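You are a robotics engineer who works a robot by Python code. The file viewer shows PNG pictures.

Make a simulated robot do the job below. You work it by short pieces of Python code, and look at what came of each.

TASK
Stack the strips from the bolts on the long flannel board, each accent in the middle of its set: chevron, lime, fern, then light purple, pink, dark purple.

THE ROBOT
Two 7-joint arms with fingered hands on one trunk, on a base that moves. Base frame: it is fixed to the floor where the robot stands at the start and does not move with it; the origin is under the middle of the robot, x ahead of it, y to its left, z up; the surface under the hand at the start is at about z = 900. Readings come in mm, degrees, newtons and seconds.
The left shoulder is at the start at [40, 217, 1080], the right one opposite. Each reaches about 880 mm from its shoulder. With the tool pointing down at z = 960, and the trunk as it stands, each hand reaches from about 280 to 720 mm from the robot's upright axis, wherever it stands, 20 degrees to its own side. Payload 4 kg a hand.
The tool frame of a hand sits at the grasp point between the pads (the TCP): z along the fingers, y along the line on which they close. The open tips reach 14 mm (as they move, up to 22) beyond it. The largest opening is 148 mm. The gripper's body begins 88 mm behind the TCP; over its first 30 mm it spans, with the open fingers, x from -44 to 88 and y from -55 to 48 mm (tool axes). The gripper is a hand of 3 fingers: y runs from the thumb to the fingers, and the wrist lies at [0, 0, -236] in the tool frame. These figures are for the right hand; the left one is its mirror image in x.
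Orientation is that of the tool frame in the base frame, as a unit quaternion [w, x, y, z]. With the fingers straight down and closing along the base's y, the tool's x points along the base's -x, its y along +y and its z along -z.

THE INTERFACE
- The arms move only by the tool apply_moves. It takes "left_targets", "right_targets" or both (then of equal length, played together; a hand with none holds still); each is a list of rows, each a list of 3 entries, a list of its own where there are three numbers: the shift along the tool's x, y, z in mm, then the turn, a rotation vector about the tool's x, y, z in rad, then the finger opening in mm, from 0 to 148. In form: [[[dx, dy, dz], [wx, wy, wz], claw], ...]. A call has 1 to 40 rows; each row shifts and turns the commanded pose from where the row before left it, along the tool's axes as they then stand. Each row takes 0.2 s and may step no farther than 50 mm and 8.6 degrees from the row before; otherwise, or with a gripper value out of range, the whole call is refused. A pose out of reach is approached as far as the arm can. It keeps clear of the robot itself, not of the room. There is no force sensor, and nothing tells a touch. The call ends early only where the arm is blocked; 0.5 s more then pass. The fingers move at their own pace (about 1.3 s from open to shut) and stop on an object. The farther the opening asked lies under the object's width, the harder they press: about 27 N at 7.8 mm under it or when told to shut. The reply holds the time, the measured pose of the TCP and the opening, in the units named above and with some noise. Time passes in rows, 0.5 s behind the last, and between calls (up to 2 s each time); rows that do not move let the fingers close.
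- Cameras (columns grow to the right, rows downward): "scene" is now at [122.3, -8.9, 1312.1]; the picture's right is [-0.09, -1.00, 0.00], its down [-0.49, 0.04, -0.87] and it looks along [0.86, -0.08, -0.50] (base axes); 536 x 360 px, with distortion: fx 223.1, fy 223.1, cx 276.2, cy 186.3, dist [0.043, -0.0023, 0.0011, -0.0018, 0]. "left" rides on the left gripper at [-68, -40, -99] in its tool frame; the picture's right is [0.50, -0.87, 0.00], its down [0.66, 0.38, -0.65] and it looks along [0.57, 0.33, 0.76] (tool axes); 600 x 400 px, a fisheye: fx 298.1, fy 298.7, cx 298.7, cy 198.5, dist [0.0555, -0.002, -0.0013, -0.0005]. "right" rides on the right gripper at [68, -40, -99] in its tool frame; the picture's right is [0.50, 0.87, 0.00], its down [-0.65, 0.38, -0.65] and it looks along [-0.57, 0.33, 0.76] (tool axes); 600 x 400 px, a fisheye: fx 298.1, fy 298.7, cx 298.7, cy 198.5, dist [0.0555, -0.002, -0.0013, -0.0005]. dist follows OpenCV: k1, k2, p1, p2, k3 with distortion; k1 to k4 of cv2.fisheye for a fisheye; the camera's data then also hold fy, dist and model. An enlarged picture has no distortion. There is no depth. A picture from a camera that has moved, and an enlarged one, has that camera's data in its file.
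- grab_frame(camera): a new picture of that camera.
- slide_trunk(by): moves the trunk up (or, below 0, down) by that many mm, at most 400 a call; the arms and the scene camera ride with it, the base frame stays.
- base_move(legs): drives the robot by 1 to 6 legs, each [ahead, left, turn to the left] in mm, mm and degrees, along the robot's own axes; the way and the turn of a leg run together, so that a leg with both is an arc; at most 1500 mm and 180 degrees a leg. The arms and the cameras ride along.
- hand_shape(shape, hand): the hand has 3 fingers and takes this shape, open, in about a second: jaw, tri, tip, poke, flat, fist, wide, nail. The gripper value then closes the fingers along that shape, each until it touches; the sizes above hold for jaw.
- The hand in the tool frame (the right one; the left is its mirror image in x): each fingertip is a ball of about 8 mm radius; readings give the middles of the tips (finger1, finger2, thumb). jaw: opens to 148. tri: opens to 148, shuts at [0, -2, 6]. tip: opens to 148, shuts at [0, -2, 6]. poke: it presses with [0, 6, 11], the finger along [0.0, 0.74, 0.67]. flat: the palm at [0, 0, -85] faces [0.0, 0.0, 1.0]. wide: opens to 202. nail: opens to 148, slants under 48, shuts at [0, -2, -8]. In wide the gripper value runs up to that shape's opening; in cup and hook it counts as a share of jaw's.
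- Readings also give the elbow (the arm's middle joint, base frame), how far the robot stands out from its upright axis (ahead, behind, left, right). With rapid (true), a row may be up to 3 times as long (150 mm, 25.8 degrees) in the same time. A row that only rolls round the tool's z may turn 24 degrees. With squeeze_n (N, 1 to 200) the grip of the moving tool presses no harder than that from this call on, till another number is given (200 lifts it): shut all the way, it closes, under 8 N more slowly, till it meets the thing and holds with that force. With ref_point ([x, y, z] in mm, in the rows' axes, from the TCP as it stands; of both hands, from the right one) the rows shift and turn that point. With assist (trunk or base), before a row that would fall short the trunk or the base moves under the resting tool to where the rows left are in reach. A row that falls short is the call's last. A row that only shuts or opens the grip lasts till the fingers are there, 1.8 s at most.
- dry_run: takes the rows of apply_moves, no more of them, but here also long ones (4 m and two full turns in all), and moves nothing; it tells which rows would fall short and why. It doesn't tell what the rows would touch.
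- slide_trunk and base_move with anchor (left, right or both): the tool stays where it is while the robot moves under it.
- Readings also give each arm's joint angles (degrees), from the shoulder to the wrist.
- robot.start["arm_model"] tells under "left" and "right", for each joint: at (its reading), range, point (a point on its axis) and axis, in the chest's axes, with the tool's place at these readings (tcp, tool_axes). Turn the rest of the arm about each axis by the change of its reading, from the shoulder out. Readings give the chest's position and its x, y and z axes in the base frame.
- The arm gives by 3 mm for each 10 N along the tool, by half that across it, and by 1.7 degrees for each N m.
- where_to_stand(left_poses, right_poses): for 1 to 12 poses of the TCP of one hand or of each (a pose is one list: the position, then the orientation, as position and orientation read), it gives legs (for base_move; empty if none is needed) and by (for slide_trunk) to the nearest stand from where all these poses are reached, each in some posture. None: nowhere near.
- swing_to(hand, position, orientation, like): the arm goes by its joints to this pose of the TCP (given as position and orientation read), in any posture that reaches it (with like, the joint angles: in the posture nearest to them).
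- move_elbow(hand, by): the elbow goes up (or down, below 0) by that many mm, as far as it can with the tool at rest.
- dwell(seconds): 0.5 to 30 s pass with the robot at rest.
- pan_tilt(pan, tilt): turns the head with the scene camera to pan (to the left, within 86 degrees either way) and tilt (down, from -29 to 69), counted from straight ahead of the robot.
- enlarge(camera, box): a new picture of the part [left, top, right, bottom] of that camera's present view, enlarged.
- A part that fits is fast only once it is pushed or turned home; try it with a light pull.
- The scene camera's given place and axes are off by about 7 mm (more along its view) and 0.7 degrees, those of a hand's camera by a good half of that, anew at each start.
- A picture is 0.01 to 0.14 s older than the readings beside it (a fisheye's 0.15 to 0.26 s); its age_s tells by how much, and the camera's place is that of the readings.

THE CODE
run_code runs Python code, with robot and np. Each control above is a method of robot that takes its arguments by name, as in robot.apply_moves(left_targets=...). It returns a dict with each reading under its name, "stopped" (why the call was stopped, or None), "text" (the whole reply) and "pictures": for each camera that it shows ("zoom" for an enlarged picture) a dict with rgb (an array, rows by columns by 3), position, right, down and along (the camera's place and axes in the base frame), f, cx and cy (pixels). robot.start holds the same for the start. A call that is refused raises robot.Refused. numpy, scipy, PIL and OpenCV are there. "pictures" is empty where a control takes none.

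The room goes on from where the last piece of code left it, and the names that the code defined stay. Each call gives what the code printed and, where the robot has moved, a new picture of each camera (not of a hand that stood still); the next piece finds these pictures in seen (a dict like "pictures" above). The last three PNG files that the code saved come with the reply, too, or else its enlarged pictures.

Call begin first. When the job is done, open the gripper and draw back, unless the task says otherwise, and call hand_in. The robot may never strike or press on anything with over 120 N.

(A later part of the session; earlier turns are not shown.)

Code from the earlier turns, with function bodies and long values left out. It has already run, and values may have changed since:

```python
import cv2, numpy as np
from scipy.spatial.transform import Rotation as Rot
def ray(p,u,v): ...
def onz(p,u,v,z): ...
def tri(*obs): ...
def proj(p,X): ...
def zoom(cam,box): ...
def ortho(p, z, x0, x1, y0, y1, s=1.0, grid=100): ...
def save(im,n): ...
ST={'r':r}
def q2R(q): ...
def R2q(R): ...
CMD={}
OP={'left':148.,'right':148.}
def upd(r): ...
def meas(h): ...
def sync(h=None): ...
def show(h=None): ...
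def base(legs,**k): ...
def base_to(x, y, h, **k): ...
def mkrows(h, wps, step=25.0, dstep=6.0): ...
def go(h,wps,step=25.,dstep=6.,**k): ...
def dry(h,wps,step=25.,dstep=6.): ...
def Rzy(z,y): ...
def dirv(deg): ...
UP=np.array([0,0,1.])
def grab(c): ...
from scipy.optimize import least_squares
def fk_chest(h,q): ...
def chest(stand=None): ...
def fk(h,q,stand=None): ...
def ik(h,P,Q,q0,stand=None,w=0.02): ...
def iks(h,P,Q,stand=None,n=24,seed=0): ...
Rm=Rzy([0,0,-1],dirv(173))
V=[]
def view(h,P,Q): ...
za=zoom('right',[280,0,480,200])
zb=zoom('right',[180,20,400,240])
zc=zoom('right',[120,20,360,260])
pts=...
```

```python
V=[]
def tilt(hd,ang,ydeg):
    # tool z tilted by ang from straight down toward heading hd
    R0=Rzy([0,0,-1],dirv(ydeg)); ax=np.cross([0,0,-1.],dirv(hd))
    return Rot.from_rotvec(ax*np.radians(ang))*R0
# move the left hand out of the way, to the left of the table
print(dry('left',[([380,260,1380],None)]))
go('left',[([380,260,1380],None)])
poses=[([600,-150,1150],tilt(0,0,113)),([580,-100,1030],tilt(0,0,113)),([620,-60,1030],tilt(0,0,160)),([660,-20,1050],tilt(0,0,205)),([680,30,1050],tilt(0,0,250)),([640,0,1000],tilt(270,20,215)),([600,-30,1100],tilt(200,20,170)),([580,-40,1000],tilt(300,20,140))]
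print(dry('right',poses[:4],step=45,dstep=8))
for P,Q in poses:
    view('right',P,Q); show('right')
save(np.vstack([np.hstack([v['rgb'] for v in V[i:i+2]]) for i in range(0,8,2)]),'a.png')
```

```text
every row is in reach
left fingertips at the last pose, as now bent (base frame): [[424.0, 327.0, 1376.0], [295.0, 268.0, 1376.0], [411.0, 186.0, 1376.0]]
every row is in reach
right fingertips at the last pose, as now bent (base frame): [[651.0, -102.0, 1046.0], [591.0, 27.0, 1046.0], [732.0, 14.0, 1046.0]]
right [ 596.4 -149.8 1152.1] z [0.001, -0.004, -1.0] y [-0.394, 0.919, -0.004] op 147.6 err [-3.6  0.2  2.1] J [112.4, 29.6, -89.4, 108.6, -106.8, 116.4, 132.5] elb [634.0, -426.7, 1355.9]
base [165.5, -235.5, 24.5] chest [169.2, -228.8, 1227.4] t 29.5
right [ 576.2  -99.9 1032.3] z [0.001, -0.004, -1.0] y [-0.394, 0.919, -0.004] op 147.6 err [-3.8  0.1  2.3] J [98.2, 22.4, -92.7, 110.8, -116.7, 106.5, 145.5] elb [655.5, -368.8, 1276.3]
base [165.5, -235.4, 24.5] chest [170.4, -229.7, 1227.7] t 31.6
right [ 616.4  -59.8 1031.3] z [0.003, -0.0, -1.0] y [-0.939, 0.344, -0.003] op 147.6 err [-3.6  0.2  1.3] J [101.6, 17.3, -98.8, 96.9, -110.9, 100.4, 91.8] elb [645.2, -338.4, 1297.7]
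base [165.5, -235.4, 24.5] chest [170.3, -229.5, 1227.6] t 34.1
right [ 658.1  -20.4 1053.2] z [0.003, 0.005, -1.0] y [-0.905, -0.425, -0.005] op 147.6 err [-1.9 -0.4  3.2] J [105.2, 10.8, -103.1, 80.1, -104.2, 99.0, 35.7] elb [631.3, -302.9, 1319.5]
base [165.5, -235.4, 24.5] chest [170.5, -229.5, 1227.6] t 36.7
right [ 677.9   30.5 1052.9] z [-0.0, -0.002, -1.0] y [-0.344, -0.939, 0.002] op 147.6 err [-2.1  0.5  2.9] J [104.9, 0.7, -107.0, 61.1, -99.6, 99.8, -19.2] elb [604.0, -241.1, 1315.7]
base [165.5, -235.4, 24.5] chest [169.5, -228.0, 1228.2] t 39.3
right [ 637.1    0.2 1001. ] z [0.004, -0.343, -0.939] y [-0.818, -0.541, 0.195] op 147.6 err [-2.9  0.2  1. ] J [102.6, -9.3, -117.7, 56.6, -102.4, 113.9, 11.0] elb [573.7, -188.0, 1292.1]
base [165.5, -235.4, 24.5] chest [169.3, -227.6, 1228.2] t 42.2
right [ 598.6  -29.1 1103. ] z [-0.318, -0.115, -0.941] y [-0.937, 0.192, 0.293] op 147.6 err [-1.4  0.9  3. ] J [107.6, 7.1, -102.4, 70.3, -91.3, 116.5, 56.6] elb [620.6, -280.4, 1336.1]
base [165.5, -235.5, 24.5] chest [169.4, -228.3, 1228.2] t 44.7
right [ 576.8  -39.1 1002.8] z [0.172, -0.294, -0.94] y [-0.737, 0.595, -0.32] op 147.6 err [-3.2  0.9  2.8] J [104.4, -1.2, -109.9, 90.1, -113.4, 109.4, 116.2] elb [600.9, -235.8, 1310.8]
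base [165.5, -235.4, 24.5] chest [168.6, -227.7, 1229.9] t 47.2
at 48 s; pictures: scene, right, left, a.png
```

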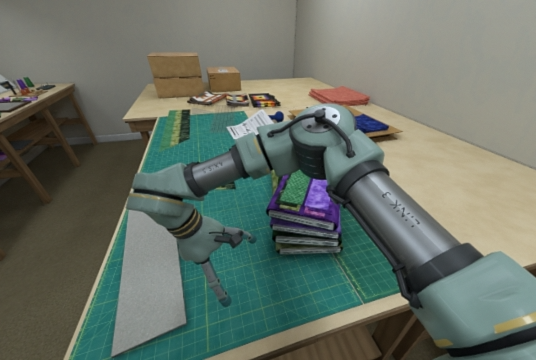

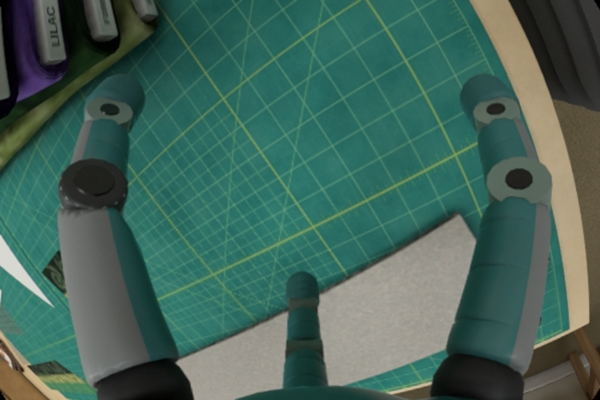

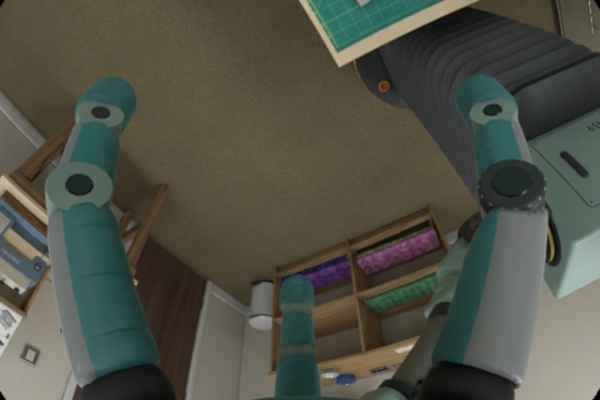

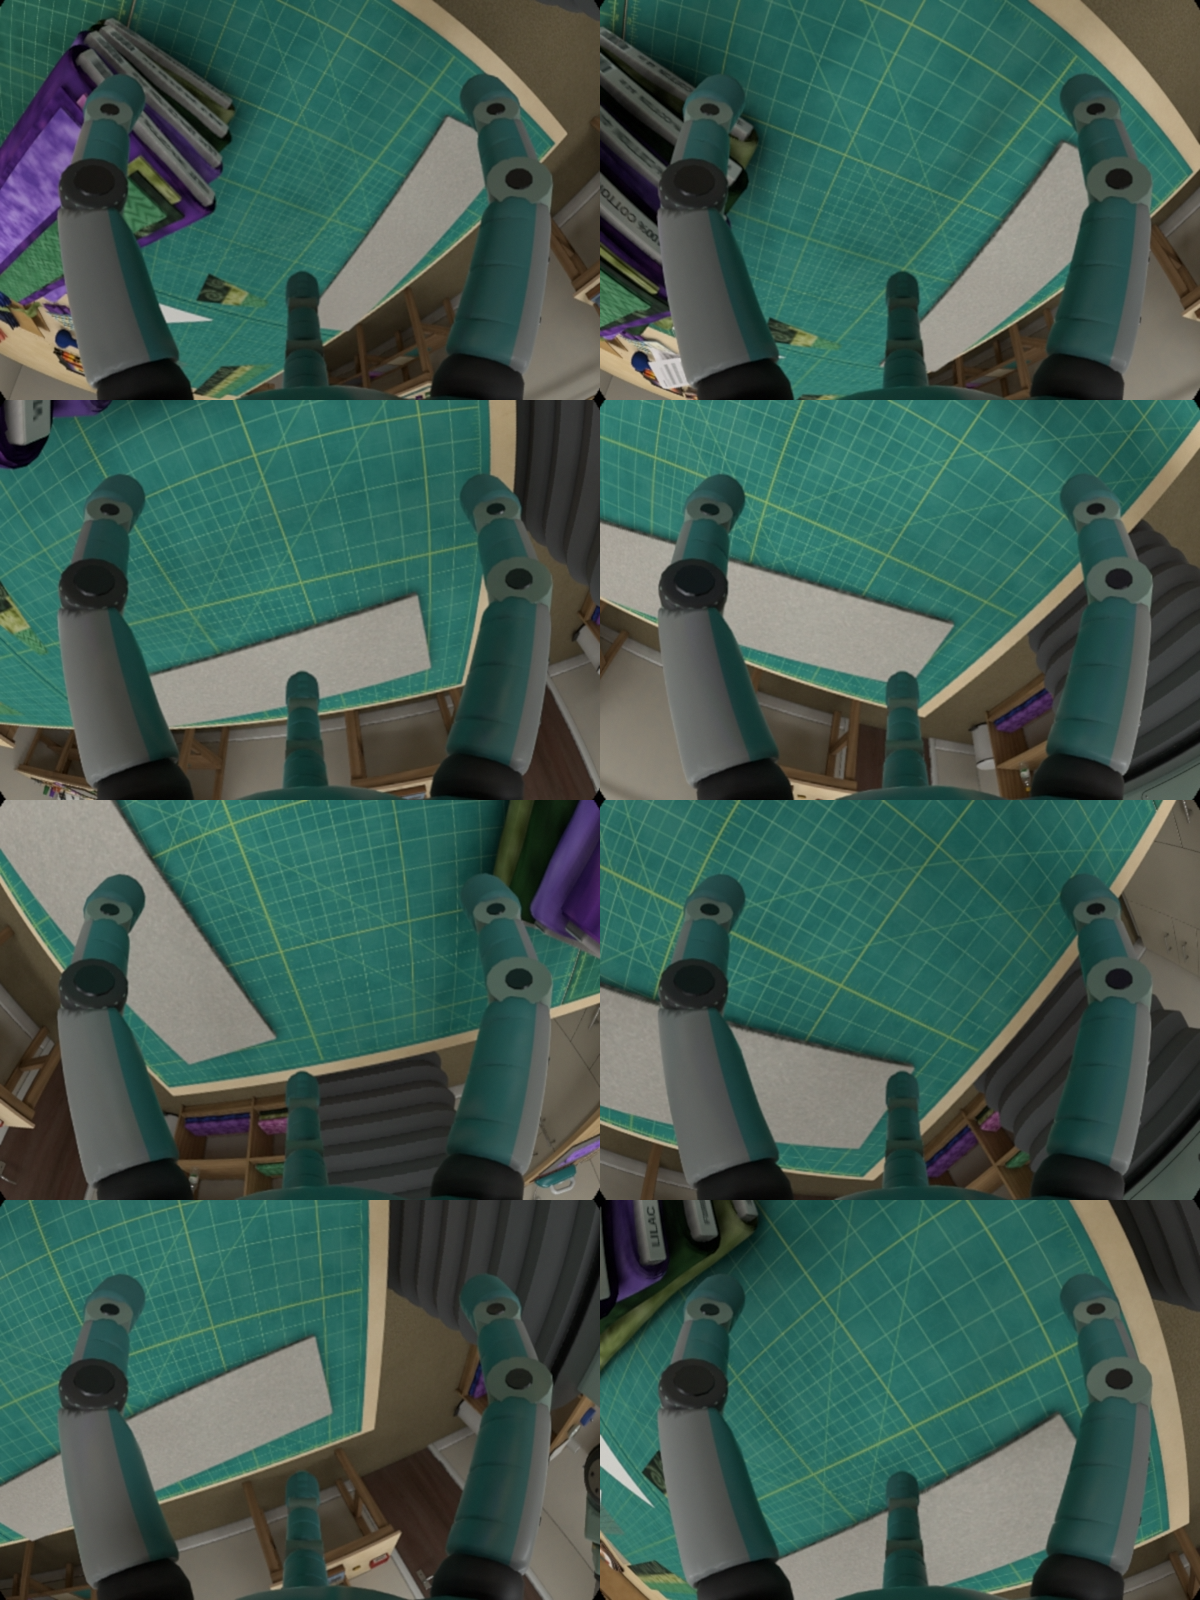

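```python
CAL={'left':np.zeros(6),'right':np.zeros(6),'scene':np.zeros(6)}
def fixp(p,d):
    q=dict(p); M=np.stack([p['right'],p['down'],p['along']],1); M=Rot.from_matrix(M).as_matrix()
    q['position']=np.array(p['position'])+M@d[:3]; M2=M@Rot.from_rotvec(np.radians(d[3:])).as_matrix()
    q['right'],q['down'],q['along']=M2.T; return q
def rays(p,uv):
    f=p['f']; fy=p.get('fy',f); K=np.array([[f,0,p['cx']],[0,fy,p['cy']],[0,0,1.]]); uv=np.array(uv,float).reshape(-1,1,2); d=p.get('dist')
    if p.get('model')=='fisheye': xy=cv2.fisheye.undistortPoints(uv,K,np.array(d,float))[:,0]
    elif d is not None: xy=cv2.undistortPoints(uv,K,np.array(d,float))[:,0]
    else: xy=(uv[:,0]-[p['cx'],p['cy']])/[f,fy]
    return np.c_[xy,np.ones(len(xy))]
def hit(p,xy1,z):
    r=xy1@np.stack([p['right'],p['down'],p['along']]); o=np.array(p['position']); return o+r*((z-o[2])/r[:,2:3])
FM=np.ones((400,600),np.uint8)*255
for poly in ([(85,68),(150,68),(140,200),(200,400),(50,400),(52,170)],[(455,68),(520,68),(558,170),(555,400),(425,400),(478,200),(455,120)],[(280,265),(325,265),(335,385),(420,400),(190,400),(275,385)]):
    cv2.fillPoly(FM,[np.array(poly)],0)
def matmask(p,hand=True):
    hsv=cv2.cvtColor(cv2.GaussianBlur(p['rgb'],(0,0),2),cv2.COLOR_RGB2HSV)
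    m=((hsv[...,0]>55)&(hsv[...,0]<100)&(hsv[...,1]>80)&(hsv[...,2]>40)).astype(np.uint8)*255
    return m&FM if hand else m
def matches(views,cals,z0,box,hand=True,s=0.7,ps=36,sr=13,thr=0.75):
    x0,x1,y0,y1=box; O=[];M=[];Ps=[]
    for v,d in zip(views,cals):
        p=fixp(v,d); Ps.append(p); g=ortho(p,z0,*box,s,0).astype(np.float32); g=g[...,0]+0.5*g[...,1]
        g=cv2.GaussianBlur(g,(0,0),1.2)-cv2.GaussianBlur(g,(0,0),7); O.append(g)
        q=dict(p); q['rgb']=np.repeat(matmask(v,v.get('model')=='fisheye')[...,None],3,2); M.append(ortho(q,z0,*box,s,0)[...,0]>200)
    out=[]; H,W=O[0].shape
    for i in range(len(O)):
        for j in range(i+1,len(O)):
            for r in range(ps+sr,H-ps-sr,45):
                for c in range(ps+sr,W-ps-sr,45):
                    if not(M[i][r-ps:r+ps,c-ps:c+ps].all() and M[j][r-ps:r+ps,c-ps:c+ps].all()): continue
                    cc=cv2.matchTemplate(O[j][r-ps-sr:r+ps+sr,c-ps-sr:c+ps+sr],O[i][r-ps:r+ps,c-ps:c+ps],cv2.TM_CCOEFF_NORMED)
                    a,b=np.unravel_index(cc.argmax(),cc.shape)
                    if cc[a,b]<thr or a in(0,2*sr) or b in (0,2*sr): continue
                    da=a-sr+0.5*(cc[a-1,b]-cc[a+1,b])/(cc[a-1,b]-2*cc[a,b]+cc[a+1,b]); db=b-sr+0.5*(cc[a,b-1]-cc[a,b+1])/(cc[a,b-1]-2*cc[a,b]+cc[a,b+1])
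                    out.append((i,j,*rays(Ps[i],proj(Ps[i],[x1-r*s,y1-c*s,z0]))[0],*rays(Ps[j],proj(Ps[j],[x1-(r+da)*s,y1-(c+db)*s,z0]))[0]))
    return np.array(out)
def resid(views,cals,z,m):
    Ps=[fixp(v,d) for v,d in zip(views,cals)]; A=np.zeros((len(m),3)); B=A.copy()
    for k,p in enumerate(Ps):
        s=m[:,0]==k; A[s]=hit(p,m[s,2:5],z); s=m[:,1]==k; B[s]=hit(p,m[s,5:8],z)
    return (A-B)[:,:2].ravel()
VR=list(V); d=np.zeros(6); z0=902
for it in range(3):
    m=matches(VR,[d]*8,z0,(400,850,-250,250))
    f=lambda x:np.r_[resid(VR,[x[:6]]*8,x[6],m),x[:3]*0.3,x[3:6]*3]
    s=least_squares(f,np.r_[d,z0],loss='soft_l1'); print(len(m),np.median(np.abs(f(np.r_[d,z0]))),np.median(np.abs(s.fun)),np.round(s.x,2).tolist()); d=s.x[:6]; z0=s.x[6]
```

```text
837 0.7519161060345247 0.40321439582480423 [-2.3, -1.33, 0.35, 0.02, 0.37, 0.07, 900.44]
842 0.41970362514713955 0.4230419767338134 [-2.31, -1.37, 0.31, 0.01, 0.37, 0.06, 900.42]
842 0.4238121345668553 0.42391359213529256 [-2.31, -1.38, 0.31, 0.01, 0.37, 0.06, 900.42]
at 48 s; pictures: none, as the robot has not moved
```

```python
CAL['right']=d.copy(); ZM=900.4
sync('right')
go('right',[([600,-80,1150],tilt(0,0,150)),([680,-330,1200],Rm)],step=40,dstep=8)
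VS=[]
for pan,tl in [(10,50),(-25,55),(35,35),(0,25)]:
    upd(robot.pan_tilt(pan=pan,tilt=tl)); robot.dwell(seconds=0.5); p=grab('scene')
    uv=proj(p,[[480,-200,900],[800,-100,900],[850,200,900],[480,20,900]]); lo=np.maximum(uv.min(0),0); hi=np.minimum(uv.max(0),[535,359])
    VS.append(zoom('scene',[*lo,*hi]))
ds=np.zeros(6)
for it in range(3):
    views=VR+VS
    m=matches(views,[d]*8+[ds]*4,ZM,(400,850,-250,250),sr=16 if it==0 else 8); m=m[m[:,1]>=8]
    f=lambda x:np.r_[resid(views,[d]*8+[x]*4,ZM,m),x[:3]*0.3,x[3:6]*3]
    s=least_squares(f,ds,loss='soft_l1'); print(len(m),np.median(np.abs(f(ds))),np.median(np.abs(s.fun)),np.round(s.x,2).tolist()); ds=s.x
```

```text
1233 5.793806035790396 0.35211533749668433 [2.28, 5.28, -4.59, 0.0, 0.48, 0.04]
1678 0.3892165288262248 0.38640005927921806 [2.12, 5.89, -4.82, 0.05, 0.5, 0.04]
1665 0.3894673377300961 0.3885360719470441 [2.1, 5.91, -4.83, 0.05, 0.5, 0.05]
at 59 s; pictures: scene, right, 079_zoom.png, 083_zoom.png, 087_zoom.png
```

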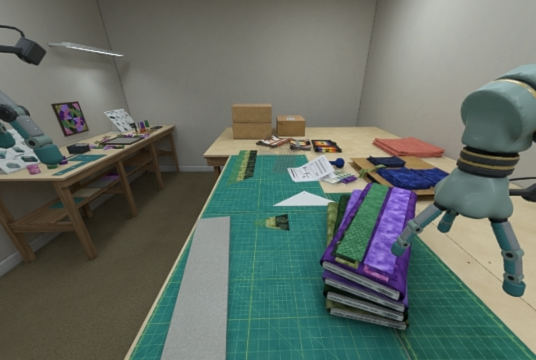

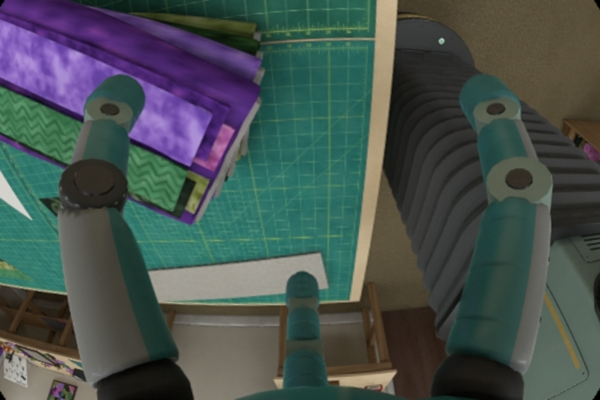

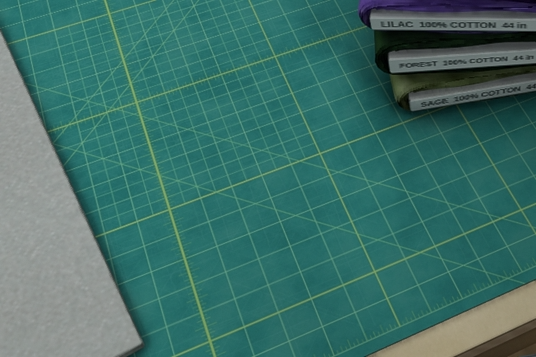

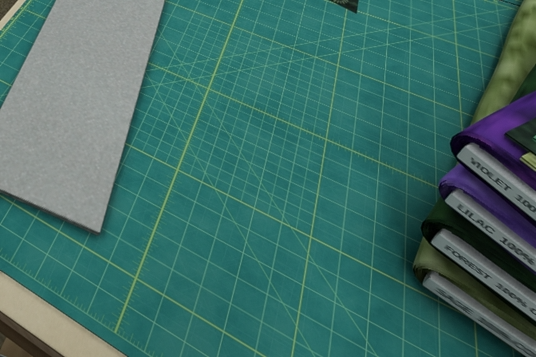

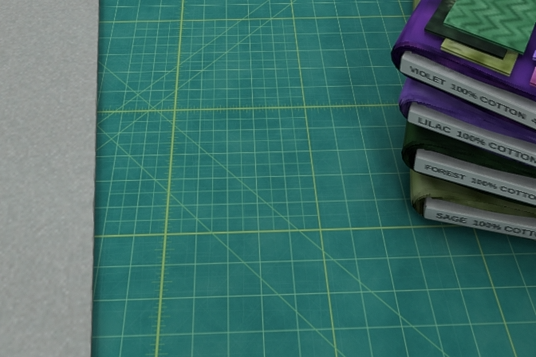

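```python
CAL['scene']=ds.copy()
def grab(c): return fixp(robot.grab_frame(camera=c)['pictures'][c],CAL[c])
def zoom(c,box): return fixp(robot.enlarge(camera=c,box=[int(b) for b in box])['pictures']['zoom'],CAL[c])
def zoomat(c,pts,pad=10):
    p=grab(c); uv=proj(p,pts); H,W=p['rgb'].shape[:2]
    lo=np.maximum(uv.min(0)-pad,0); hi=np.minimum(uv.max(0)+pad,[W-1,H-1])
    return zoom(c,[*lo,*hi])
zz=[fixp(z,CAL['right']) for z in (za,zb,zc)]
for k,v in pts.items():
    print(k,tri(*[(z,*u) for z,u in zip(zz,v) if u]))
upd(robot.pan_tilt(pan=-10,tilt=35)); robot.dwell(seconds=.5)
zS=zoomat('scene',[[700,-100,1058],[700,-300,1058],[1320,-170,1058],[1300,-370,1058]],3)
zB=zoomat('scene',[[400,150,905],[490,20,905],[990,370,905],[920,500,905]],3)
save(np.hstack([ortho(zS,1060,680,1350,-400,-80,0.8,50),ortho(zB,906,380,1050,0,520,0.8,50)]),'a.png')
```

```text
lpR (array([ 741. , -273.3, 1060.9]), [0.2, 0.6, 0.8])
lpL (array([ 749.8, -210.9, 1060.7]), [0.3, 0.9, 1.1])
dpR (array([ 728.3, -283.6, 1057.9]), [0.1, 0.9, 0.8])
pinkR (array([ 717.6, -263.8, 1056.2]), [0.2, 0.7, 0.9])
pinkL (array([ 725.2, -211.7, 1058.2]), [0.2, 0.9, 1.0])
chR (array([ 750.6, -203. , 1059.8]), [0.8, 1.0, 0.5])
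chL (array([ 758.7, -141.9, 1063.2]), [0.6, 0.8, 1.3])
feR (array([ 739.9, -189.9, 1058.8]), [0.7, 0.3, 0.8])
liR (array([ 727. , -196.2, 1056. ]), [0.3, 0.6, 0.6])
feL (array([ 749.6, -128.6, 1060.1]), [1.1, 1.1])
liL (array([ 735.1, -143.6, 1059.4]), [0.6, 0.7, 1.3])
at 61 s; pictures: scene, a.png
```

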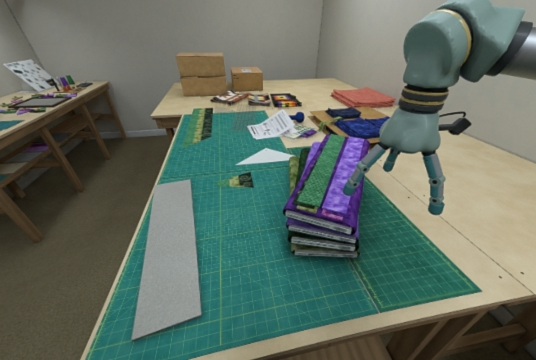

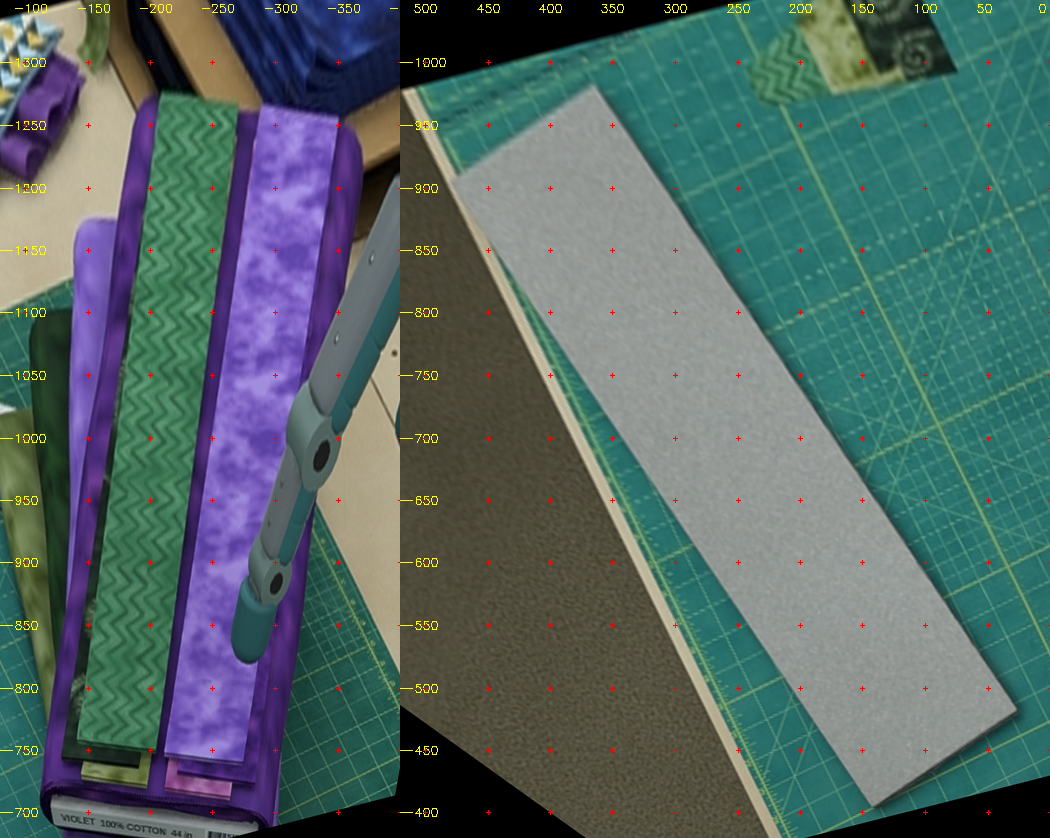

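```python
def grip(h,o,n=1,**k):
    r=upd(robot.apply_moves(**{h+'_targets':[[[0,0,0],[0,0,0],float(o)]]*n},**k)); OP[h]=o; return r
ims=[]
for sh in ('jaw','tip','nail'):
    r=upd(robot.hand_shape(shape=sh,hand='right')); print(sh,r['right_opening'],r['right_fingertips'])
    for o in (80,48,30,15,0):
        r=grip('right',o); print('  ',o,r['right_opening'],r['right_fingertips'])
        if o in (30,0):
            p=meas('right')[0]; ims.append(cv2.resize(zoomat('scene',[p+[0,60,110],p+[0,-60,-30]],6)['rgb'],(350,350)))
save(np.vstack([np.hstack(ims[0::2]),np.hstack(ims[1::2])]),'a.png')
```

```text
jaw 147.6 [[71.0, 41.0, 5.9], [-70.9, 40.7, 5.7], [0.2, -81.9, 5.8]]
   80 80.2 [[41.1, 24.5, 5.8], [-40.6, 23.7, 5.7], [0.1, -49.4, 6.3]]
   48 49.1 [[27.1, 15.7, 5.5], [-26.9, 16.3, 5.4], [-0.3, -32.2, 6.4]]
   30 29.2 [[16.2, 7.8, 3.0], [-15.1, 8.0, 2.7], [-0.2, -16.9, 3.4]]
   15 14.1 [[11.9, 7.4, 5.7], [-12.3, 7.0, 6.0], [-0.6, -14.9, 6.1]]
   0 0.1 [[5.3, 4.3, 5.4], [-4.9, 3.4, 6.7], [-0.1, -4.9, 6.0]]
tip 135.3 [[62.4, 35.4, 8.8], [-62.7, 36.8, 9.0], [0.1, -76.4, 7.7]]
   80 79.5 [[41.1, 22.8, 4.7], [-41.1, 24.5, 5.9], [-0.7, -48.3, 6.0]]
   48 48.3 [[26.4, 15.4, 6.2], [-27.0, 15.9, 5.0], [0.6, -32.8, 5.8]]
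   30 30.4 [[19.1, 11.4, 4.8], [-19.6, 11.6, 4.3], [-0.3, -21.9, 4.9]]
   15 17.1 [[11.8, 6.9, 3.6], [-11.3, 6.8, 4.9], [-0.8, -14.9, 5.5]]
   0 0.1 [[4.9, 2.3, 5.2], [-5.2, 3.2, 5.6], [-0.9, -5.5, 5.7]]
nail 138.0 [[64.7, 37.3, 7.7], [-65.1, 37.0, 9.2], [-0.4, -76.9, 7.8]]
   80 75.3 [[39.5, 21.5, 5.4], [-39.1, 21.7, 6.1], [0.3, -48.1, 5.5]]
   48 47.8 [[27.3, 15.5, -7.9], [-27.6, 16.8, -7.9], [0.2, -31.9, -8.0]]
   30 29.1 [[19.1, 11.0, -9.1], [-18.8, 11.3, -9.2], [0.2, -23.2, -8.8]]
   15 14.1 [[12.9, 7.2, -7.8], [-12.9, 7.2, -7.6], [0.0, -15.1, -7.6]]
   0 0.1 [[4.8, 4.3, -8.1], [-5.3, 4.2, -8.2], [-0.2, -5.0, -7.9]]
at 86 s; pictures: scene, right, a.png
```

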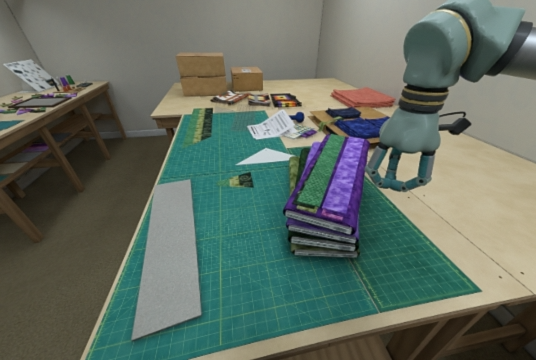

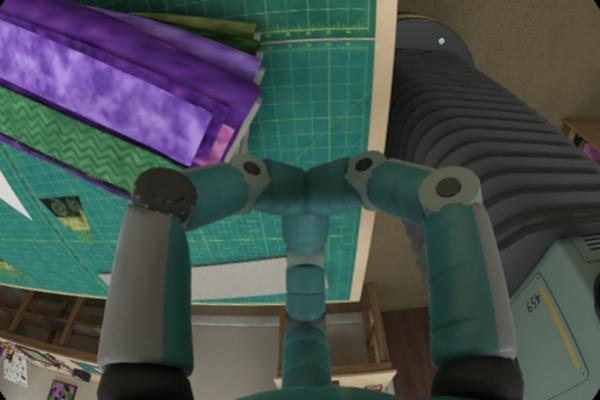

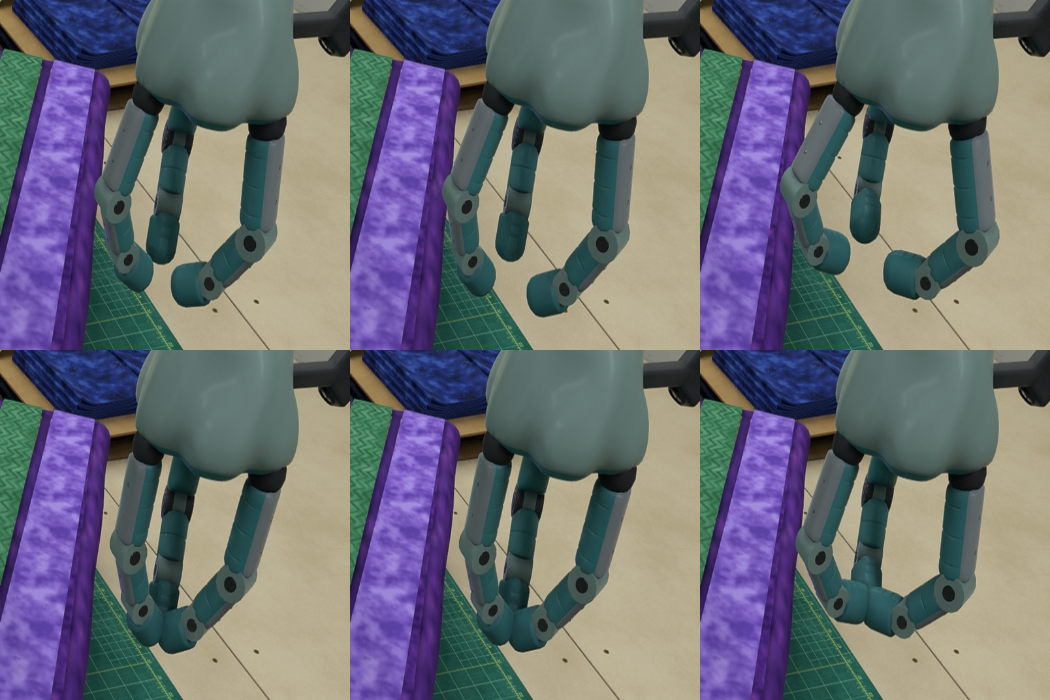

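```python
upd(robot.hand_shape(shape='jaw',hand='right')); grip('right',40,3)
def settle(h,P,Q,n=2):
    # close the small gap between commanded and measured pose (free air only)
    for i in range(n):
        sync(h); 
        if np.linalg.norm(CMD[h][0]-P)<0.6: break
        go(h,[(P,Q)])
    CMD[h]=(np.array(P,float),Q)
sd=dirv(-7.2); E=np.array([754.6,-172.5,1061.])
Q=Rzy([0,0,-1],-sd); P=E+sd*38
sync('right'); go('right',[(P+UP*60,Q),(P+UP*26,Q)]); settle('right',P+UP*26,Q); show('right'); print(ST['r']['right_fingertips'])
z=zoom('right',[180,60,440,320])
```

```text
right [ 793.4 -176.3 1087.3] z [-0.002, 0.006, -1.0] y [-0.992, 0.124, 0.003] op 41.0 err [1.1 1.  0.3] J [108.6, 29.5, -107.3, 72.7, -105.4, 105.4, 38.8] elb [648.7, -421.3, 1327.6]
base [165.5, -235.4, 24.5] chest [169.3, -228.8, 1230.9] t 93.3
[[24.0, 14.2, 6.2], [-23.7, 14.2, 6.0], [-0.5, -27.8, 6.7]]
at 93 s; pictures: scene, right, 132_zoom.png
```

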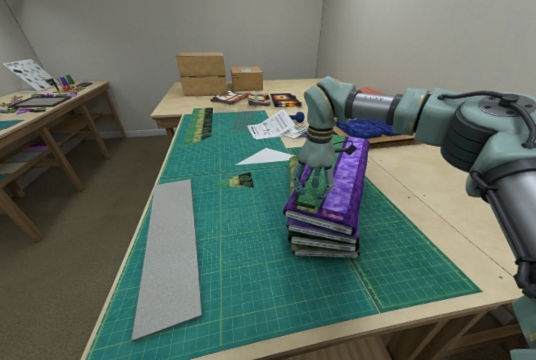

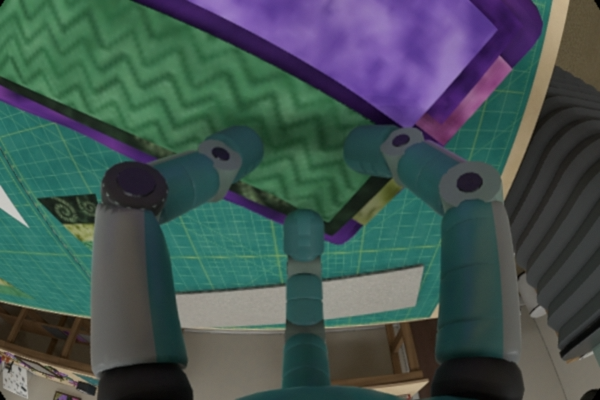

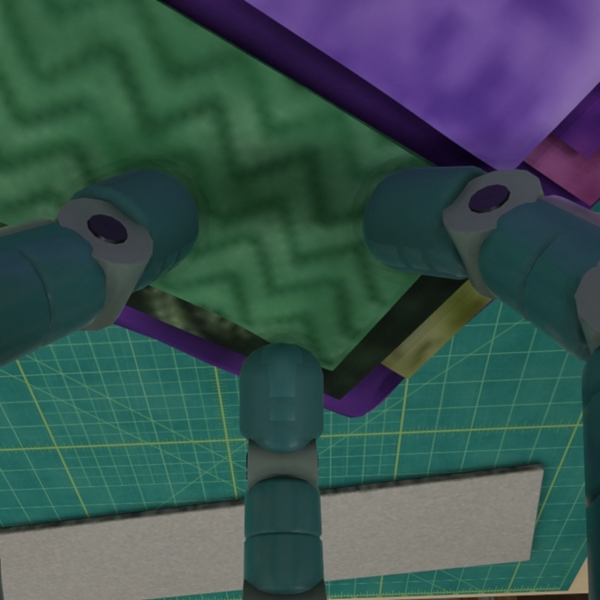

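```python
def tipsw(h):
    p,R=meas(h); return p+R.apply(np.array(ST['r'][h+'_fingertips']))
for zt in (1080,1078,1077,1076,1075,1074,1073):
    go('right',[([P[0],P[1],zt],Q)])
    print(zt,meas('right')[0],tipsw('right')[:,2],ST['r']['right_opening'],ST['r']['right_fingertips'])
z=zoom('right',[180,60,440,320])
```

```text
1080 [ 793.1 -176.6 1079.2] [1072.8 1073.4 1072.4] 41.0 [[24.0, 14.2, 6.2], [-23.7, 14.2, 6.0], [-0.5, -27.8, 6.7]]
1078 [ 792.7 -177.6 1077.9] [1071.5 1072.1 1071.1] 41.0 [[24.0, 14.2, 6.2], [-23.7, 14.2, 6.0], [-0.5, -27.8, 6.7]]
1077 [ 792.3 -177.8 1076.1] [1069.7 1070.3 1069.3] 41.0 [[24.0, 14.2, 6.2], [-23.7, 14.2, 6.0], [-0.5, -27.8, 6.7]]
1076 [ 794.  -176.8 1074.7] [1068.3 1068.9 1067.9] 41.0 [[24.0, 14.2, 6.2], [-23.7, 14.2, 6.0], [-0.5, -27.8, 6.7]]
1075 [ 793.9 -177.  1074.3] [1067.9 1068.5 1067.5] 41.0 [[24.0, 14.2, 6.2], [-23.7, 14.2, 6.0], [-0.5, -27.8, 6.7]]
1074 [ 792.8 -175.9 1073.7] [1067.3 1067.9 1066.9] 41.0 [[24.0, 14.2, 6.2], [-23.7, 14.2, 6.0], [-0.5, -27.8, 6.7]]
1073 [ 792.4 -177.4 1072.1] [1065.7 1066.3 1065.3] 41.0 [[24.0, 14.2, 6.2], [-23.7, 14.2, 6.0], [-0.5, -27.8, 6.7]]
at 97 s; pictures: scene, right, 141_zoom.png
```

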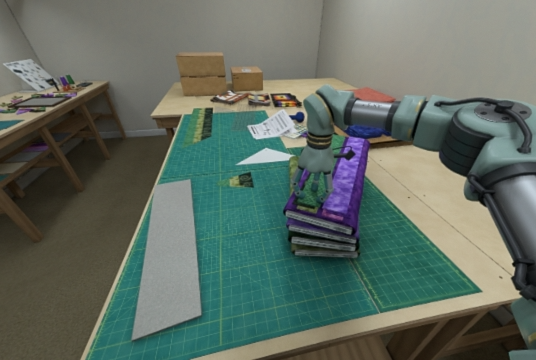

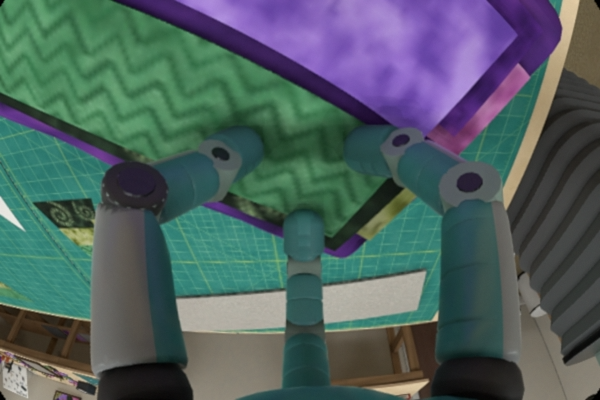

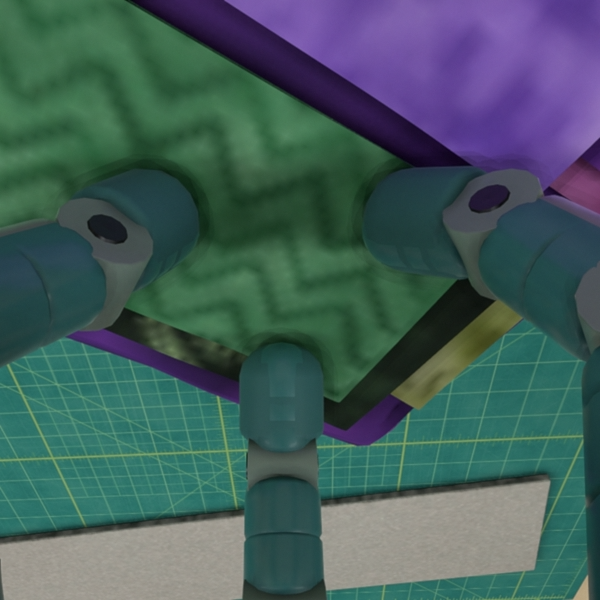

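```python
zr1=zoom('right',[180,60,440,320])
p=meas('right')[0]
zs1=zoomat('scene',[p+[-70,60,-20],p+[-70,-70,-20],p+[30,0,30]],4)
print(tri((zr1,338,401),(zz[0],76,519),(zz[1],195,585),(zz[2],404,507)))
print(tri((zr1,346,429),(zz[0],84,549),(zz[2],444,510)))
```

```text
(array([ 759. , -141.5, 1061.9]), [1.7, 0.4, 0.8, 1.8])
(array([ 749.8, -128.3, 1058.6]), [1.4, 0.7, 1.9])
at 97 s; pictures: 143_zoom.png, 145_zoom.png
```

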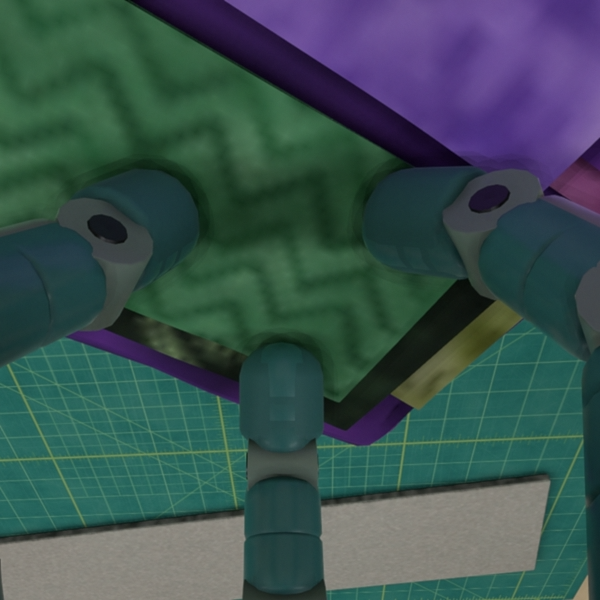

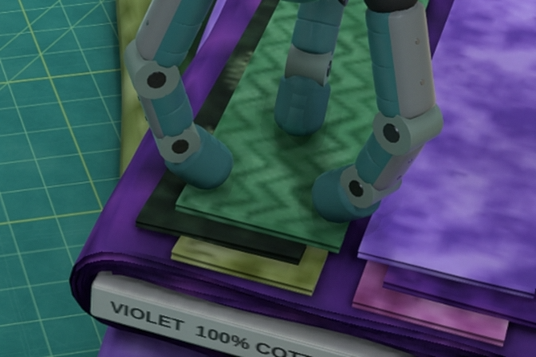

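```python
go('right',[(P+UP*26,Q)])
CAMT={'left':(np.array([-68,-40,-99.]),np.array([[0.50,-0.866,0],[0.656,0.378,-0.653],[0.566,0.327,0.757]]).T),'right':(np.array([68,-40,-99.]),np.array([[0.50,0.866,0],[-0.656,0.378,-0.653],[-0.566,0.327,0.757]]).T)}
def campose(h,cpos,target,flip=True):
    a=np.array(target,float)-cpos; a/=np.linalg.norm(a); dn=UP-a*(a@UP); dn/=np.linalg.norm(dn)
    if not flip: dn=-dn
    M=np.stack([np.cross(dn,a),dn,a],1); R=Rot.from_matrix(M@CAMT[h][1].T)
    return np.array(cpos)-R.apply(CAMT[h][0]),R
PL,QL=campose('left',np.array([590,60,1075.]),[765,-170,1060])
print(PL,np.round(QL.as_matrix(),2).tolist())
for m_,q in iks('left',PL,QL)[:8]: print(round(m_),q,fk('left',q)[2][3])
show('left')
for yd in (30,70,110,150,190,230,270,310,350):
    s_=iks('left',[560,60,1050],tilt(0,0,yd),n=10); print(yd,[(round(a),b) for a,b in s_[:2]])
```

```text
[ 665.8  -40.7 1063.5] [[0.76, -0.48, 0.44], [-0.17, -0.8, -0.57], [0.63, 0.36, -0.69]]
44 [  72.6   27.6  -64.7   99.8 -115.3   74.8   87.6] [ 346.2  250.3 1142.9]
44 [ 63.9  22.6 -50.5  99.8 105.2 -89.6 -46.7] [ 352.1  224.3 1096.4]
44 [ 72.8  27.7 -65.1  99.9 106.5 -74.4 -50.5] [ 346.1  250.9 1144.2]
44 [ 61.4  20.5 -46.1  99.8 105.  -94.7 -45.5] [ 354.7  213.2 1082.3]
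43 [ 61.   20.2 -45.4  99.9 105.  -95.5 -45.3] [ 355.1  211.3 1080.1]
42 [ 59.5  18.7 -42.6  99.8 104.9 -98.8 -44.5] [ 357.   203.4 1071.7]
31 [ 106.6   27.4 -116.    99.8  -67.4   29.4   89. ] [ 348.2  250.2 1315.1]
26 [  49.8    2.8  -19.5   99.8  107.  -131.4  -36.2] [ 378.6  113.7 1017.2]
left [ 376.   260.8 1381.4] z [-0.002, -0.002, -1.0] y [-0.416, 0.909, -0.002] op 147.8 err [-4.   0.8  1.4] J [160.3, 41.8, -132.8, 77.2, -106.3, 147.2, -124.8] elb [122.4, 238.4, 1497.5]
base [165.5, -235.4, 24.5] chest [169.0, -228.8, 1230.9] t 98.0
30 [(41, array([ 108.4,   26. , -106.5,  101.6, -103.7,   94.6, -131.4])), (37, array([ 100.4,   27.4,  -94.9,  101.6, -114.9,  106.8, -134.9]))]
70 [(42, array([ 106.8,   26.4, -104.1,  101.5, -106. ,   97.1,  -91.9])), (42, array([  98.8,   27.5,  -92.6,  101.6, -117.3,  109.4,  -95.9]))]
110 [(42, array([ 104.7,   26.8, -101.1,  101.5, -108.9,  100.3,  -52.8])), (42, array([  97. ,   27.5,  -89.9,  101.5, -120. ,  112.3,  -57.2]))]
150 [(42, array([ 101.9,   27.2,  -97.1,  101.5, -112.8,  104.5,  -14.1])), (28, array([  88. ,   26.6,  -76.9,  101.5,  136.4, -128.1, -114. ]))]
190 [(42, array([  98.4,   27.5,  -91.9,  101.5, -117.9,  110.1,   23.7])), (41, array([  94.8,   27.4,  -86.8,  101.5, -123.4,  116. ,   21.1]))]
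230 [(30, array([ 111.3,   25.1, -110.7,  101.6,  133.7,  -90.2,  -57.2])), (30, array([  94.7,   27.4,  -86.7,  101.5,  133.9, -116.1,  -41.5]))]
270 [(31, array([  98.4,   27.5,  -91.9,  101.5,  133.2, -110.1,   -5.1]))]
310 [(31, array([ 102.4,   27.2,  -97.7,  101.5,  132.9, -103.8,   31.2])), (11, array([ 126.8,   15.6, -135.5,  101.6,  142.7,  -65.2,    3.2]))]
350 [(31, array([ 107. ,   26.4, -104.5,  101.5,  133.1,  -96.7,   66.8])), (6, array([ 129.9,   12.2, -141.2,  101.6,  147. ,  -59.7,   37.1]))]
at 98 s; pictures: scene, right
```

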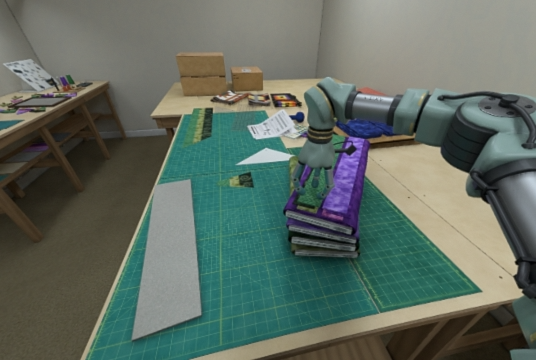

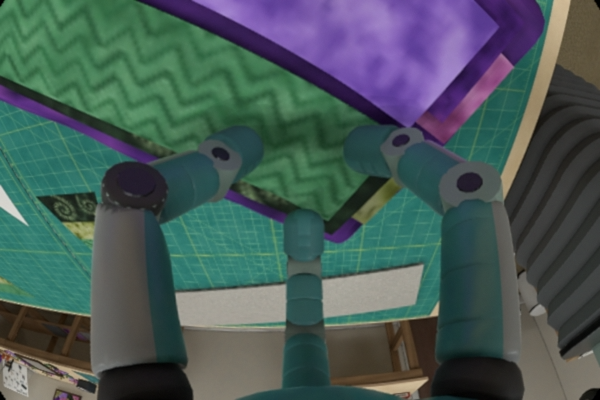

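```python
V=[]; sync('left')
poses=[([560,120,1200],tilt(0,0,130)),([640,60,1080],tilt(0,0,150)),([600,80,1040],tilt(0,0,190)),([520,90,1030],tilt(0,0,230)),([500,20,1060],tilt(0,0,265)),([540,40,1000],tilt(120,15,240)),([580,30,1020],tilt(300,22,240))]
print(dry('left',poses[:3],step=45,dstep=8))
for P_,Q_ in poses:
    go('left',[(P_,Q_)],step=30,dstep=7); robot.dwell(seconds=.5); V.append(robot.grab_frame(camera='left')['pictures']['left']); show('left')
VL=list(V); dl=np.zeros(6); n=len(VL)
for it in range(3):
    views=VR+VL
    m=matches(views,[d]*8+[dl]*n,ZM,(400,850,-250,250),sr=13 if it==0 else 8); m=m[m[:,1]>=8]
    f=lambda x:np.r_[resid(views,[d]*8+[x]*n,ZM,m),x[:3]*0.3,x[3:6]*3]
    s=least_squares(f,dl,loss='soft_l1'); print(len(m),np.median(np.abs(f(dl))),np.median(np.abs(s.fun)),np.round(s.x,2).tolist()); dl=s.x
CAL['left']=dl.copy()
PL,QL=campose('left',np.array([575,70,1075.]),[765,-170,1060])
sync('left'); go('left',[(PL,QL)]); show('left')
def side(pts,pad=5,n='s.png'):
    z=zoomat('left',pts,pad); save(z['rgb'][::-1,::-1].copy(),n); return z
zl=side([[715,-210,1040],[850,-140,1040],[740,-130,1100]])
```

```text
every row is in reach
left fingertips at the last pose, as now bent (base frame): [[549.0, 143.0, 1035.0], [573.0, 3.0, 1034.0], [682.0, 95.0, 1035.0]]
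left [ 561.2  120.2 1200.8] z [0.001, 0.003, -1.0] y [-0.64, 0.769, 0.001] op 147.8 err [1.2 0.2 0.8] J [122.0, 29.5, -102.1, 87.9, -102.3, 117.1, -57.5] elb [308.5, 243.9, 1401.5]
base [165.5, -235.4, 24.5] chest [171.0, -230.2, 1227.8] t 101.3
left [ 642.9   59.4 1079.2] z [-0.001, 0.006, -1.0] y [-0.867, 0.498, 0.004] op 147.8 err [ 2.9 -0.6 -0.8] J [106.1, 16.9, -100.5, 79.2, -107.9, 106.1, -27.6] elb [393.5, 195.9, 1322.3]
base [165.5, -235.4, 24.5] chest [170.9, -231.5, 1228.8] t 103.6
left [ 601.3   80.  1040.4] z [-0.004, 0.001, -1.0] y [-0.985, -0.172, 0.004] op 147.8 err [ 1.3 -0.   0.4] J [100.7, 24.9, -97.5, 91.3, -113.8, 105.3, 17.6] elb [364.7, 237.9, 1287.7]
base [165.5, -235.4, 24.5] chest [170.5, -231.1, 1228.8] t 105.9
left [ 522.    90.7 1030.4] z [0.005, 0.007, -1.0] y [-0.645, -0.765, -0.008] op 147.8 err [2.  0.7 0.4] J [96.6, 35.7, -91.0, 111.0, -120.5, 110.6, 64.7] elb [317.4, 282.9, 1261.2]
base [165.5, -235.4, 24.5] chest [170.1, -229.8, 1225.2] t 108.1
left [ 500.6   20.3 1059.3] z [0.002, 0.006, -1.0] y [-0.086, -0.996, -0.006] op 147.8 err [ 0.6  0.3 -0.7] J [95.1, 28.4, -82.2, 117.5, -122.7, 120.2, 109.3] elb [353.1, 251.3, 1259.8]
base [165.5, -235.4, 24.5] chest [172.5, -230.6, 1225.7] t 110.1
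left [543.7  40.  999.2] z [-0.137, 0.225, -0.965] y [-0.506, -0.853, -0.127] op 147.8 err [ 3.7  0.  -0.8] J [98.0, 17.7, -100.0, 101.9, -124.5, 118.6, 78.6] elb [399.8, 200.0, 1272.2]
base [165.5, -235.4, 24.5] chest [173.0, -230.8, 1225.7] t 112.2
left [ 582.    31.3 1019.6] z [0.187, -0.325, -0.927] y [-0.518, -0.834, 0.187] op 147.8 err [ 2.   1.3 -0.4] J [82.7, 35.0, -76.7, 106.7, -116.6, 94.5, 77.6] elb [320.3, 282.1, 1191.2]
base [165.5, -235.4, 24.5] chest [172.5, -230.2, 1225.7] t 114.6
2174 3.1366424888255544 0.8578126089014972 [0.17, -4.02, 1.69, -0.04, 0.58, 0.03]
2190 0.8310806870235901 0.8296721950793184 [-0.04, -4.0, 1.77, -0.03, 0.62, 0.05]
2190 0.830809120890315 0.8319722279135675 [-0.04, -4.0, 1.77, -0.03, 0.62, 0.05]
left [ 653.3  -28.  1063.9] z [0.45, -0.565, -0.691] y [-0.464, -0.81, 0.36] op 147.8 err [0.5 1.3 0. ] J [71.8, 30.6, -62.5, 104.6, -116.9, 76.6, 90.2] elb [333.2, 260.1, 1136.9]
base [165.5, -235.4, 24.5] chest [172.7, -230.3, 1225.7] t 116.6
at 117 s; pictures: scene, left, s.png
```

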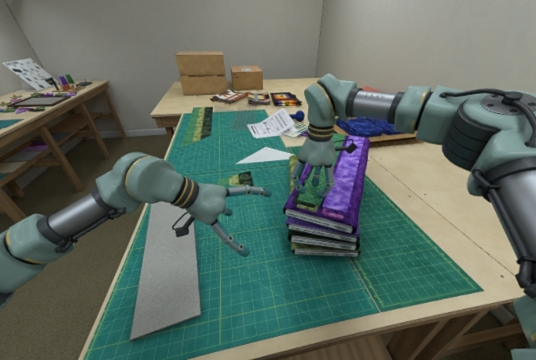

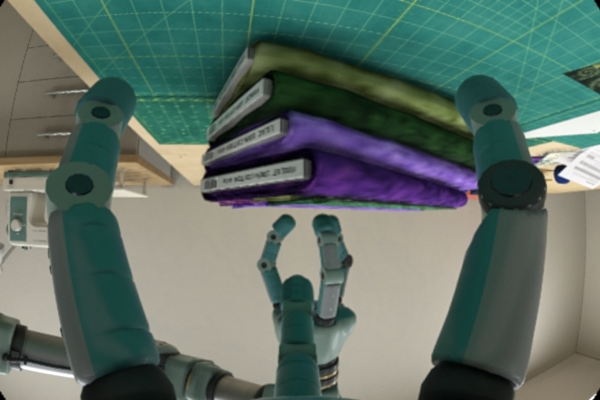

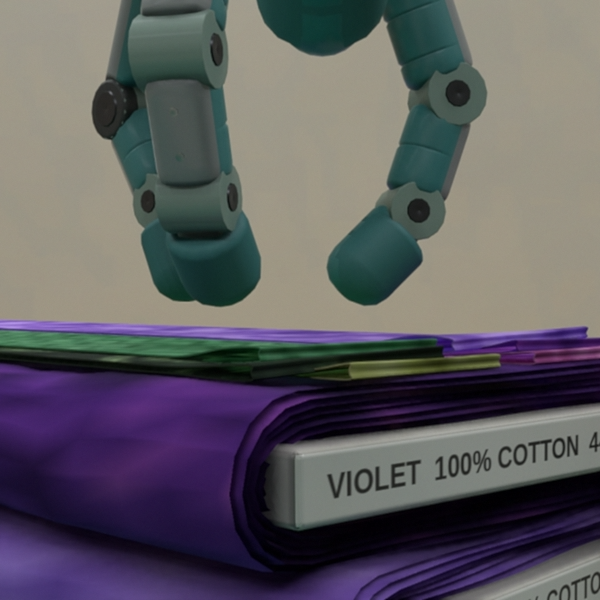

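```python
zl1=side([[730,-150,1050],[790,-135,1065]],8,'s1.png')
zl2=side([[715,-265,1050],[750,-200,1065]],8,'s2.png')
```

```text
at 117 s; pictures: s1.png, s2.png
```

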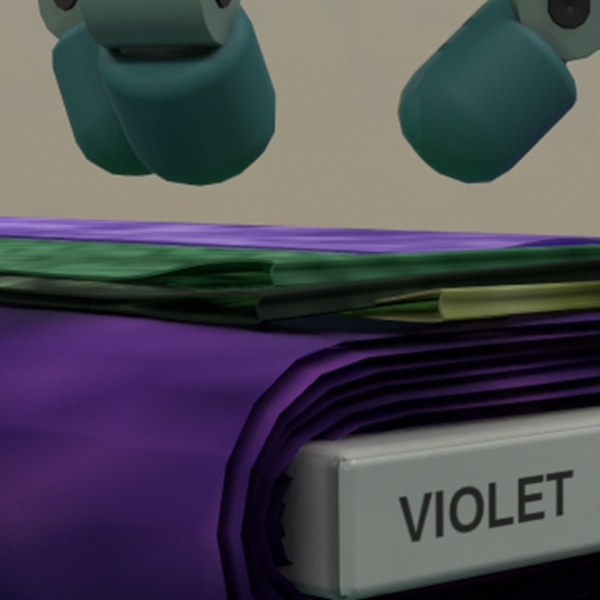

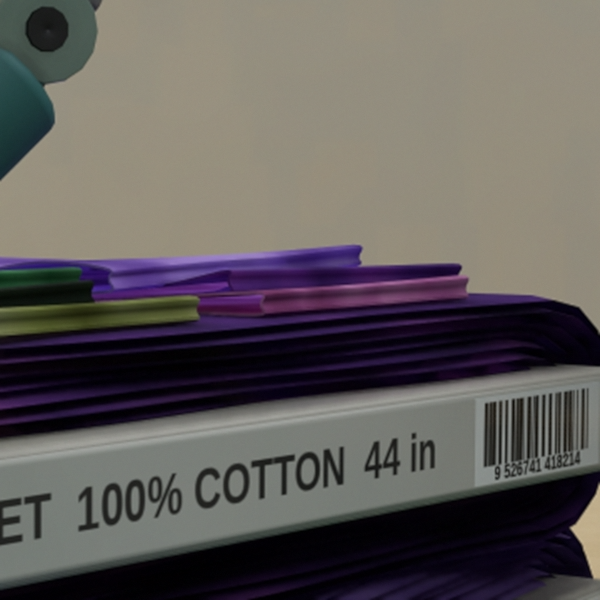

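```python
SB=[[735,-150,1045],[835,-150,1045],[790,-200,1085]]
def sidei(pts=None,pad=5):
    z=zoomat('left',pts or SB,pad); return z['rgb'][::-1,::-1]
ims=[]
for zt in (1073,1071,1070,1069):
    go('right',[([P[0],P[1],zt],Q)])
    print(zt,meas('right')[0],tipsw('right')[:,2],ST['r']['right_opening'],ST['r']['right_fingertips'])
    ims.append(sidei()[150:450])
save(np.vstack(ims),'a.png')
```

```text
1073 [ 791.7 -177.7 1072. ] [1065.6 1066.2 1065.2] 41.0 [[24.0, 14.2, 6.2], [-23.7, 14.2, 6.0], [-0.5, -27.8, 6.7]]
1071 [ 792.8 -176.3 1072.1] [1065.7 1066.3 1065.3] 41.1 [[24.0, 14.2, 6.2], [-23.7, 14.2, 6.0], [-0.5, -27.8, 6.7]]
1070 [ 792.6 -176.3 1071.9] [1065.5 1066.1 1065.1] 41.1 [[24.0, 14.2, 6.2], [-23.7, 14.2, 6.0], [-0.5, -27.8, 6.7]]
1069 [ 792.9 -176.3 1071.7] [1065.4 1065.9 1065. ] 40.8 [[24.0, 14.2, 6.2], [-23.7, 14.2, 6.0], [-0.5, -27.8, 6.7]]
at 118 s; pictures: scene, right, a.png
```

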